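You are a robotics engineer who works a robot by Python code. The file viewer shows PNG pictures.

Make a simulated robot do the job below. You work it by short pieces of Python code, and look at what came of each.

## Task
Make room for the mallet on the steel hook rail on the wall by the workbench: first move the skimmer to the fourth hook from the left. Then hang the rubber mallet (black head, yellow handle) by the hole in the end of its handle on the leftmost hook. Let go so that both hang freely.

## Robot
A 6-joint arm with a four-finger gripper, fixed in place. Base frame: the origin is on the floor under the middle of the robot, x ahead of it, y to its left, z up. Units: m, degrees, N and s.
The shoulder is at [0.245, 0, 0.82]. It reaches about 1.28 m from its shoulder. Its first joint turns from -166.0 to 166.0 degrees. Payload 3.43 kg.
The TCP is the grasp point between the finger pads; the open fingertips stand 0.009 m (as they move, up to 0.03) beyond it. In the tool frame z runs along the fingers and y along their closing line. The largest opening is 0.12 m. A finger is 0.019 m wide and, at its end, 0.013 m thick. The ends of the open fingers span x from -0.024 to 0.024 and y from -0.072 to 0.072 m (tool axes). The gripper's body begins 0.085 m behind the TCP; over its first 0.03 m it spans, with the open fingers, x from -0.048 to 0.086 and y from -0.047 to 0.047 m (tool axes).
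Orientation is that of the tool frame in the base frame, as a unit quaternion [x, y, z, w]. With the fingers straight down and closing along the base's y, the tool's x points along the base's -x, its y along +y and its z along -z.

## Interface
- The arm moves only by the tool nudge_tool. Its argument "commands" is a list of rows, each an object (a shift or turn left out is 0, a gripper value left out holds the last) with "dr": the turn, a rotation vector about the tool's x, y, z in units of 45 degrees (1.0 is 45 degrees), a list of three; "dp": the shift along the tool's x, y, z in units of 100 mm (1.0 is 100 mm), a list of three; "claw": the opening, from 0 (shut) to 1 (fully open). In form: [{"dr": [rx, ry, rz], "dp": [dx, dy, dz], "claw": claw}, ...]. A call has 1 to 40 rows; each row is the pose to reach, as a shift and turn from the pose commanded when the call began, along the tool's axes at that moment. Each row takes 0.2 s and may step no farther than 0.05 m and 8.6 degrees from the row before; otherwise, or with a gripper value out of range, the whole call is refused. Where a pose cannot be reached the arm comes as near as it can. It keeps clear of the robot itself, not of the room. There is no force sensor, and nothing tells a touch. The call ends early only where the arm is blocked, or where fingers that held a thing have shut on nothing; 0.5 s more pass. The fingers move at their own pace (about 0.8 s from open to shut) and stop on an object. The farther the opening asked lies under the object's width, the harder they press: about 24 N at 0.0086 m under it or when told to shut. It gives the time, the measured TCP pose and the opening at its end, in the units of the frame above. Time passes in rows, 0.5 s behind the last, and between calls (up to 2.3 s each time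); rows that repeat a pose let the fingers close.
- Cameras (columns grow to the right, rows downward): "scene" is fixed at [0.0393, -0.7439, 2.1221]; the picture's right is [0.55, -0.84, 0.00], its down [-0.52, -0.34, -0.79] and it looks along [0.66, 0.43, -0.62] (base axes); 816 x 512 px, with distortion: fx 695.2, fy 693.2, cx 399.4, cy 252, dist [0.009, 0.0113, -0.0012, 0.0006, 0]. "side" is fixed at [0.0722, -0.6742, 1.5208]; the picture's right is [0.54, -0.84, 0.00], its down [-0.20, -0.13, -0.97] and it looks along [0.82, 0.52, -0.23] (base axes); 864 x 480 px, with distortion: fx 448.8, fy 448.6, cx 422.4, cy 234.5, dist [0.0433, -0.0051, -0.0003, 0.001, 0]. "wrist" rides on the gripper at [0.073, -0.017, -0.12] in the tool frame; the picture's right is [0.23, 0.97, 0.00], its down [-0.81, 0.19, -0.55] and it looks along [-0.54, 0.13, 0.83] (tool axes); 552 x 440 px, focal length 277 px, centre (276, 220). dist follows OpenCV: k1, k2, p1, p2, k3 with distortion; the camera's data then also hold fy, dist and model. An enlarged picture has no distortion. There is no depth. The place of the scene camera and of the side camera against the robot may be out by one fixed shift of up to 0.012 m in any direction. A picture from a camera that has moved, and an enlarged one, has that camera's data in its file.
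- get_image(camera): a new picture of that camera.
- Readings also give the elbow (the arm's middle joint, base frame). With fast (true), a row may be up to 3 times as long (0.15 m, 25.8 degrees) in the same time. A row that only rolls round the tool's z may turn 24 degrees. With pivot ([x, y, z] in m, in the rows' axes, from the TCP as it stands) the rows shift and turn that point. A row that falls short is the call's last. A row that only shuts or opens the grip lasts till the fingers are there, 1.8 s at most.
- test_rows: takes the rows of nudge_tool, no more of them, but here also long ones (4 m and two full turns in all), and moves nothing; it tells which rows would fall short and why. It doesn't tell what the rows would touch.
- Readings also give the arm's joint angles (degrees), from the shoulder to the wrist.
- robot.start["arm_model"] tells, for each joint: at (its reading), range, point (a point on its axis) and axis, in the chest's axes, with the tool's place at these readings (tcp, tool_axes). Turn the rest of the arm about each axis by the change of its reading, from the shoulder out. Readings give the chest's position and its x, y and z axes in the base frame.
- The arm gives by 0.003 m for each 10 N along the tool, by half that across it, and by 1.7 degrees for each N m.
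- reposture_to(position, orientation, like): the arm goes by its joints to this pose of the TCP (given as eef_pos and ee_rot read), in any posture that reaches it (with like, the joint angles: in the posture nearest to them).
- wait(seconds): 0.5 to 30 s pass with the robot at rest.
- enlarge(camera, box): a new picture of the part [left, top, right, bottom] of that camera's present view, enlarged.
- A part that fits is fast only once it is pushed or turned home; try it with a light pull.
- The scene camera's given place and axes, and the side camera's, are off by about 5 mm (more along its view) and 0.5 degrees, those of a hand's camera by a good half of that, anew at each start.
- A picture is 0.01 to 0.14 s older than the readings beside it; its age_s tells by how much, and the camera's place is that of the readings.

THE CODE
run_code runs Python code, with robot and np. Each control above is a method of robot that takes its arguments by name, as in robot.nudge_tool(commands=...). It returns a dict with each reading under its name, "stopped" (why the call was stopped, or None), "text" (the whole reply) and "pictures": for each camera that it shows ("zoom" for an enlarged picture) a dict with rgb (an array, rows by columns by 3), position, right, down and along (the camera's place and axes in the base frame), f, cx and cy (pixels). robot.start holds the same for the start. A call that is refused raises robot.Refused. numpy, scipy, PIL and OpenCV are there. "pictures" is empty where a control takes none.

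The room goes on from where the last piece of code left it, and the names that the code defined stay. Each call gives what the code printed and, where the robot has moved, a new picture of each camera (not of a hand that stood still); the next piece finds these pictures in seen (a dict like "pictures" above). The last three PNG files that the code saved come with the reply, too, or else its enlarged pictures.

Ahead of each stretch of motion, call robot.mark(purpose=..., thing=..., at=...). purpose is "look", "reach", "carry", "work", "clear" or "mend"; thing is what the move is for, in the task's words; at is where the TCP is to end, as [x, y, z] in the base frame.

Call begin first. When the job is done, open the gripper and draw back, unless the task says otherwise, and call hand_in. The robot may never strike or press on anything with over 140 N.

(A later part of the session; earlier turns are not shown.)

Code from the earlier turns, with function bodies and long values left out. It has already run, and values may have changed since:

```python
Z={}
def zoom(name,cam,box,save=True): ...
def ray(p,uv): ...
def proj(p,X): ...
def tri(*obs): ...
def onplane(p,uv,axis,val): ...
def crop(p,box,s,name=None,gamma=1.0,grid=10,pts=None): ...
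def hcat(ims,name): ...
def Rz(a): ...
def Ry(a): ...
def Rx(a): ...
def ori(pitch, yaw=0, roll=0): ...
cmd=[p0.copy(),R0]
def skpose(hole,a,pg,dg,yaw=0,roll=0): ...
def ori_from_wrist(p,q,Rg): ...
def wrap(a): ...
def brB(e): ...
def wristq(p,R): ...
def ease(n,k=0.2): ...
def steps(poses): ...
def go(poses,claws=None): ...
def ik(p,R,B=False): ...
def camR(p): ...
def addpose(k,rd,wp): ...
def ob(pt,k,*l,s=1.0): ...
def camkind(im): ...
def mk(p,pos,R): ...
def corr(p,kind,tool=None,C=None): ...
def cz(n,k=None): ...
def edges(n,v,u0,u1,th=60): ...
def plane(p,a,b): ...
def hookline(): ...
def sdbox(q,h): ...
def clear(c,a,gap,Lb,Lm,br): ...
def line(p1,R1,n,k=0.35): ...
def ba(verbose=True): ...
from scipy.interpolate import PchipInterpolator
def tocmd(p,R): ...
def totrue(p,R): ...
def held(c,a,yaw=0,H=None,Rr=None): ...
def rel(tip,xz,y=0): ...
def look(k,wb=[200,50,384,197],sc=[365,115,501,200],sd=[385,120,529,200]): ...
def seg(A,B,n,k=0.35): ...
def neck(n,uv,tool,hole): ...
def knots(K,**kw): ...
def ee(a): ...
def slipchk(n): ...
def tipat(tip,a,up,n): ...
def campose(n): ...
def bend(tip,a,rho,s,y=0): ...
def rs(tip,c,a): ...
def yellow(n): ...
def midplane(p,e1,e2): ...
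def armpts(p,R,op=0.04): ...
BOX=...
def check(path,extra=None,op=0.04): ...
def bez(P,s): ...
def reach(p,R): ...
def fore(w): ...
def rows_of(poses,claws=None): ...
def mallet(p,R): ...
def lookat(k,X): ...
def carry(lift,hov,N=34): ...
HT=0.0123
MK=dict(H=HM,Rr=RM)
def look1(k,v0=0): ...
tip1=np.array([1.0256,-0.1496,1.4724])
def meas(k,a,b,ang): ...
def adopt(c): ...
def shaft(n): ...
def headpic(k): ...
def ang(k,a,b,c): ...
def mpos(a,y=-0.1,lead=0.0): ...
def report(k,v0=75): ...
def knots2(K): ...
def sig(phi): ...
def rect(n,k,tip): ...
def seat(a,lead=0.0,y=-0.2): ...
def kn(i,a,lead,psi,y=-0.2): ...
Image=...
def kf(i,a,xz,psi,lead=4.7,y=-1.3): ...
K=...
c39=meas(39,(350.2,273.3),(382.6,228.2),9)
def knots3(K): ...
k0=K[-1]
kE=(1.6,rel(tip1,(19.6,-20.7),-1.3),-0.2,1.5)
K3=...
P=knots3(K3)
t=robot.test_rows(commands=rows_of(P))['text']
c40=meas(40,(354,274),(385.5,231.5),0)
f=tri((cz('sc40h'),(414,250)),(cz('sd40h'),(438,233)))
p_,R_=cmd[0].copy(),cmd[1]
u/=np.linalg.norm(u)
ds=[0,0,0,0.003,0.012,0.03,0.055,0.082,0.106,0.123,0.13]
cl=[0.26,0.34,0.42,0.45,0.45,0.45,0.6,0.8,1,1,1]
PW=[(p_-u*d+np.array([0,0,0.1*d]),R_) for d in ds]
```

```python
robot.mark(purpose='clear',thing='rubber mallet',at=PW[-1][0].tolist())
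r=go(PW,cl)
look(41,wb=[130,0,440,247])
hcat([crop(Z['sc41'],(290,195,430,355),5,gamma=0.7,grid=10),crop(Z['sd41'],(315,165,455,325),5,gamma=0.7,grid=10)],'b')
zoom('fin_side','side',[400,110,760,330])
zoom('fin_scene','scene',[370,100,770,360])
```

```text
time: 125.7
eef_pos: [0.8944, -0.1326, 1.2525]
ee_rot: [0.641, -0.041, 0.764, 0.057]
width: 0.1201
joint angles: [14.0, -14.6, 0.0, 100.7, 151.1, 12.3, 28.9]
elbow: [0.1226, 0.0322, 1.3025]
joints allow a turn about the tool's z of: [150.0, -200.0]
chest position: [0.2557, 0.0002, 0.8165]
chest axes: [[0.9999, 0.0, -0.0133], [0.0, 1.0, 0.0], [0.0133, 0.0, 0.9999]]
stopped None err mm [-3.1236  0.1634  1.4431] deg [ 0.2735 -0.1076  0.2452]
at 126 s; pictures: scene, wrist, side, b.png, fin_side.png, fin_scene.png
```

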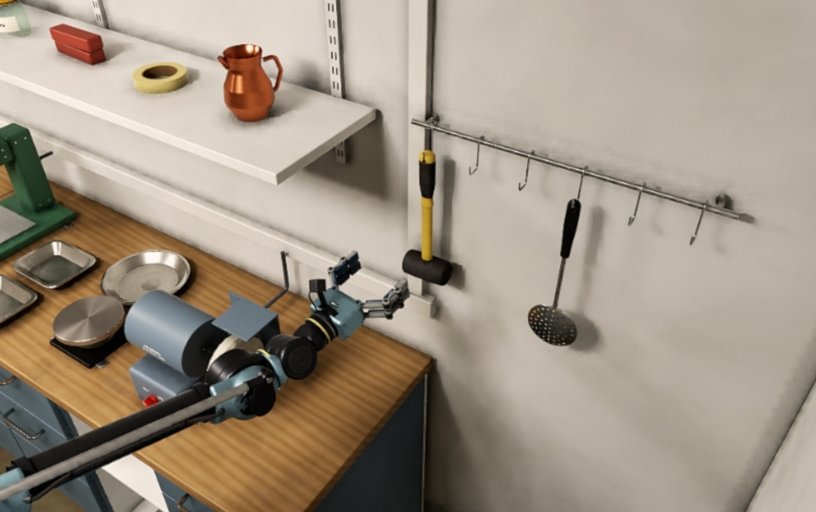

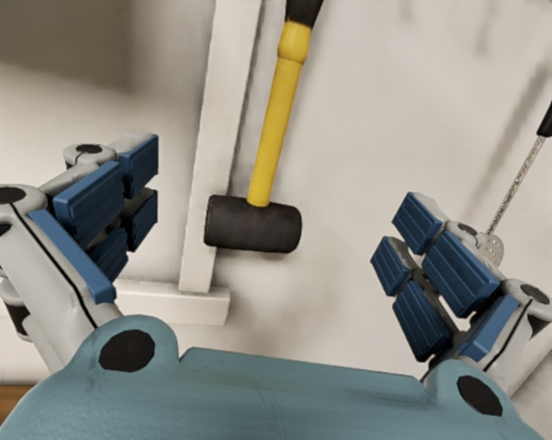

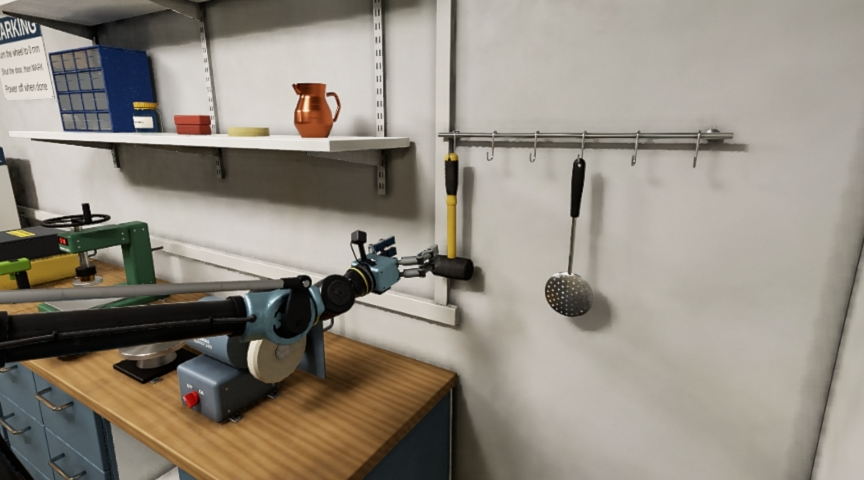

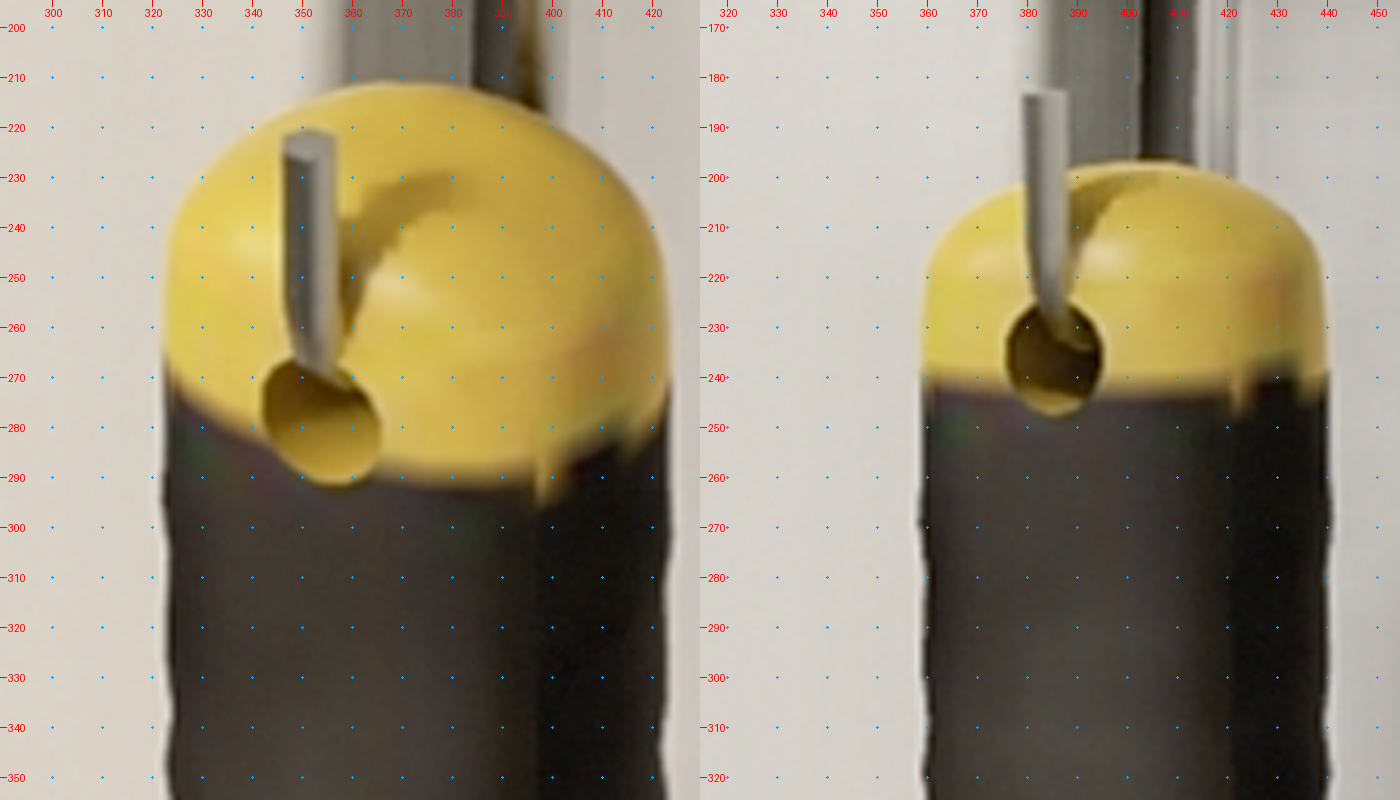

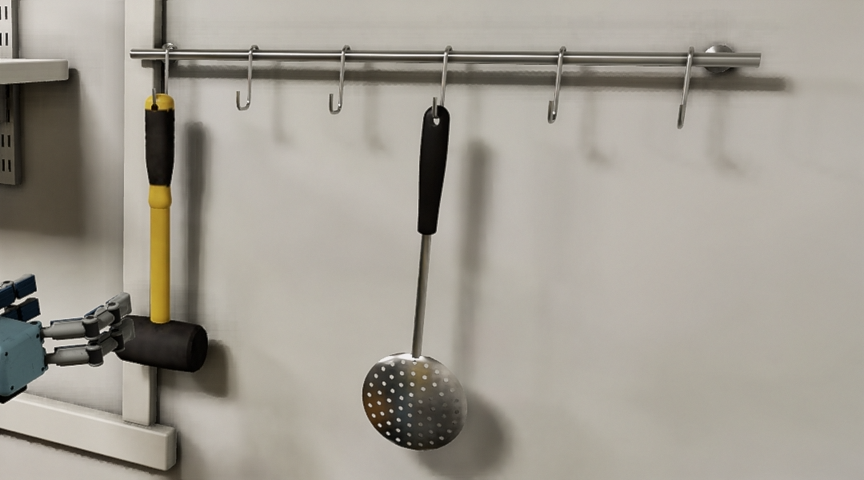

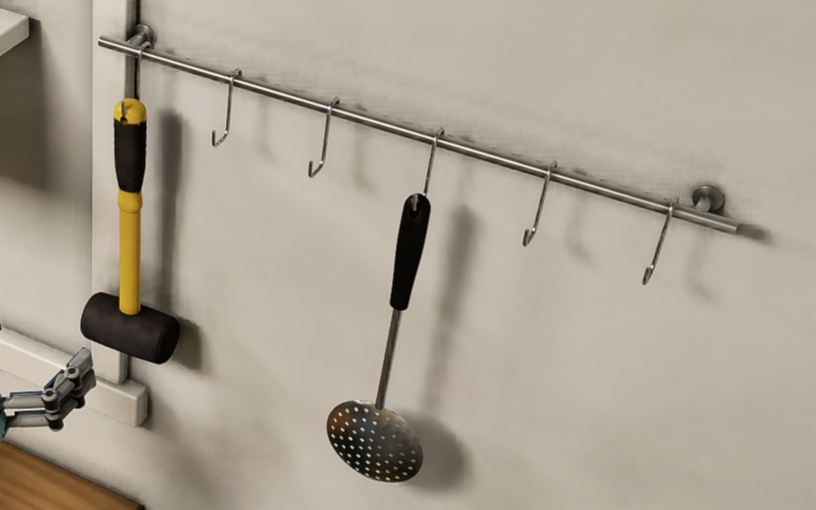

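```python
ims=[]
for c in ['scene','side']:
    a_=robot.start['pictures'][c]['rgb'];b_=robot.get_image(camera=c)['pictures'][c]['rgb']
    Image.fromarray(np.hstack([a_,b_])).save('cmp_%s.png'%c)
zoom('fin_sk','side',[545,135,617,175])
```

```text
at 126 s; pictures: cmp_scene.png, cmp_side.png, fin_sk.png
```

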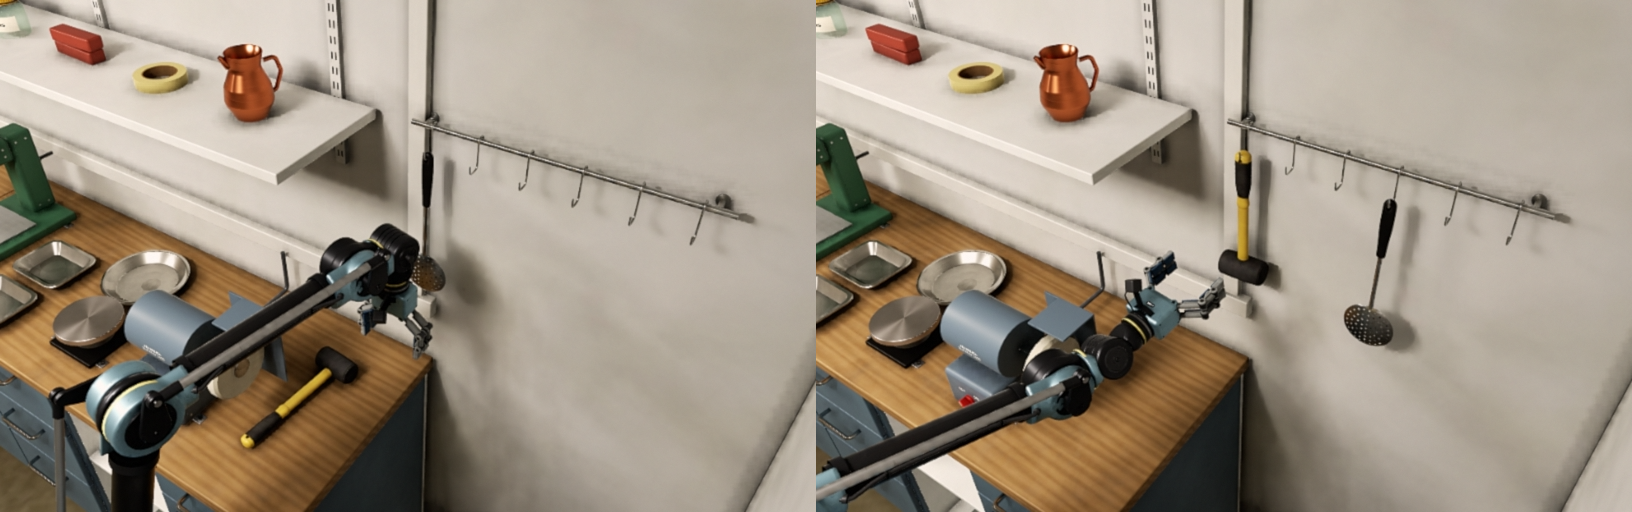

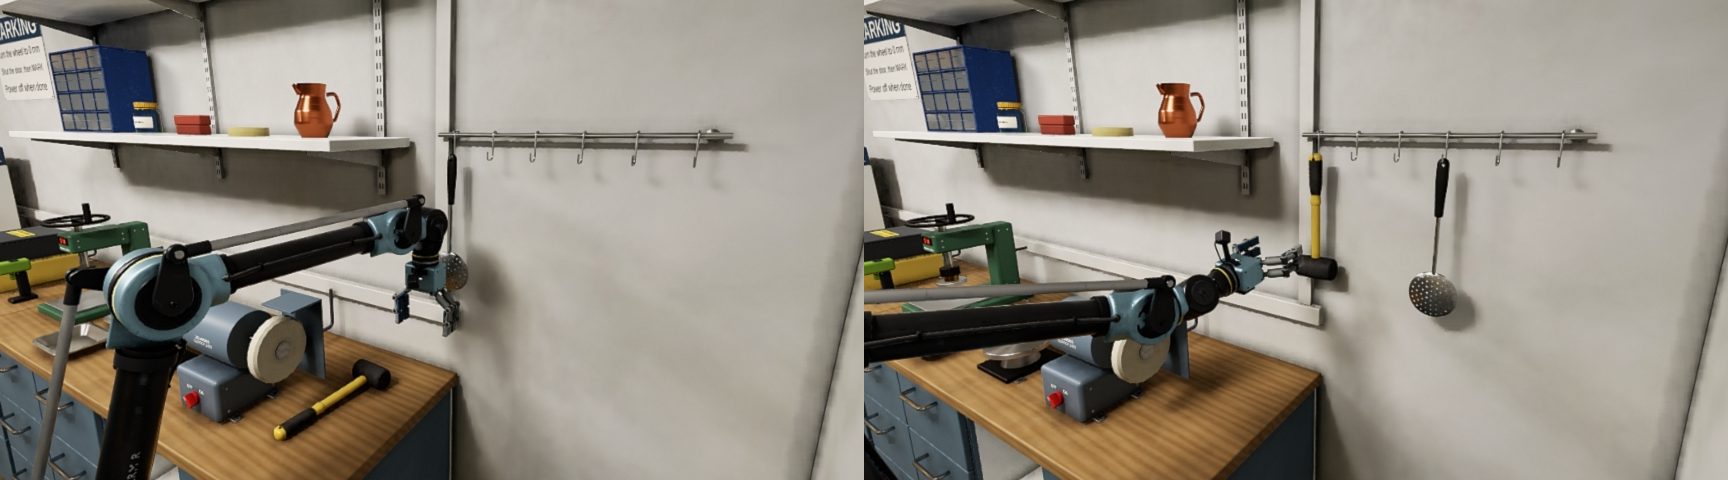

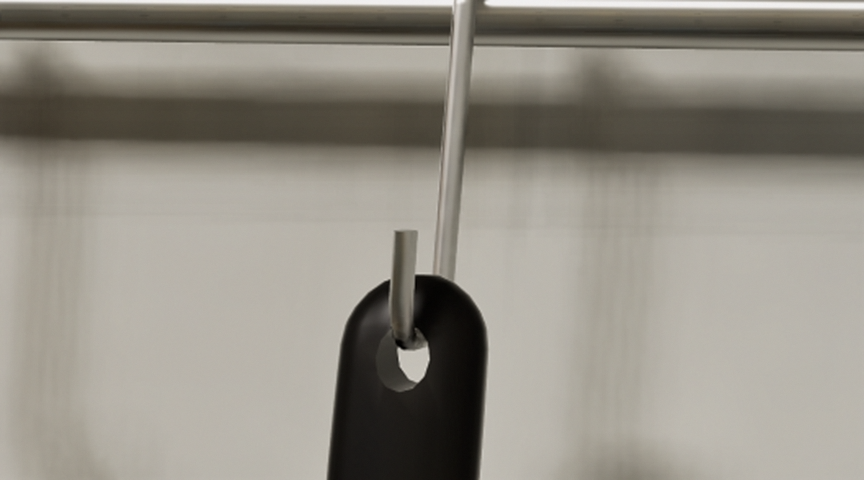

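Request:
hand_in()

```text
Handed in.
```

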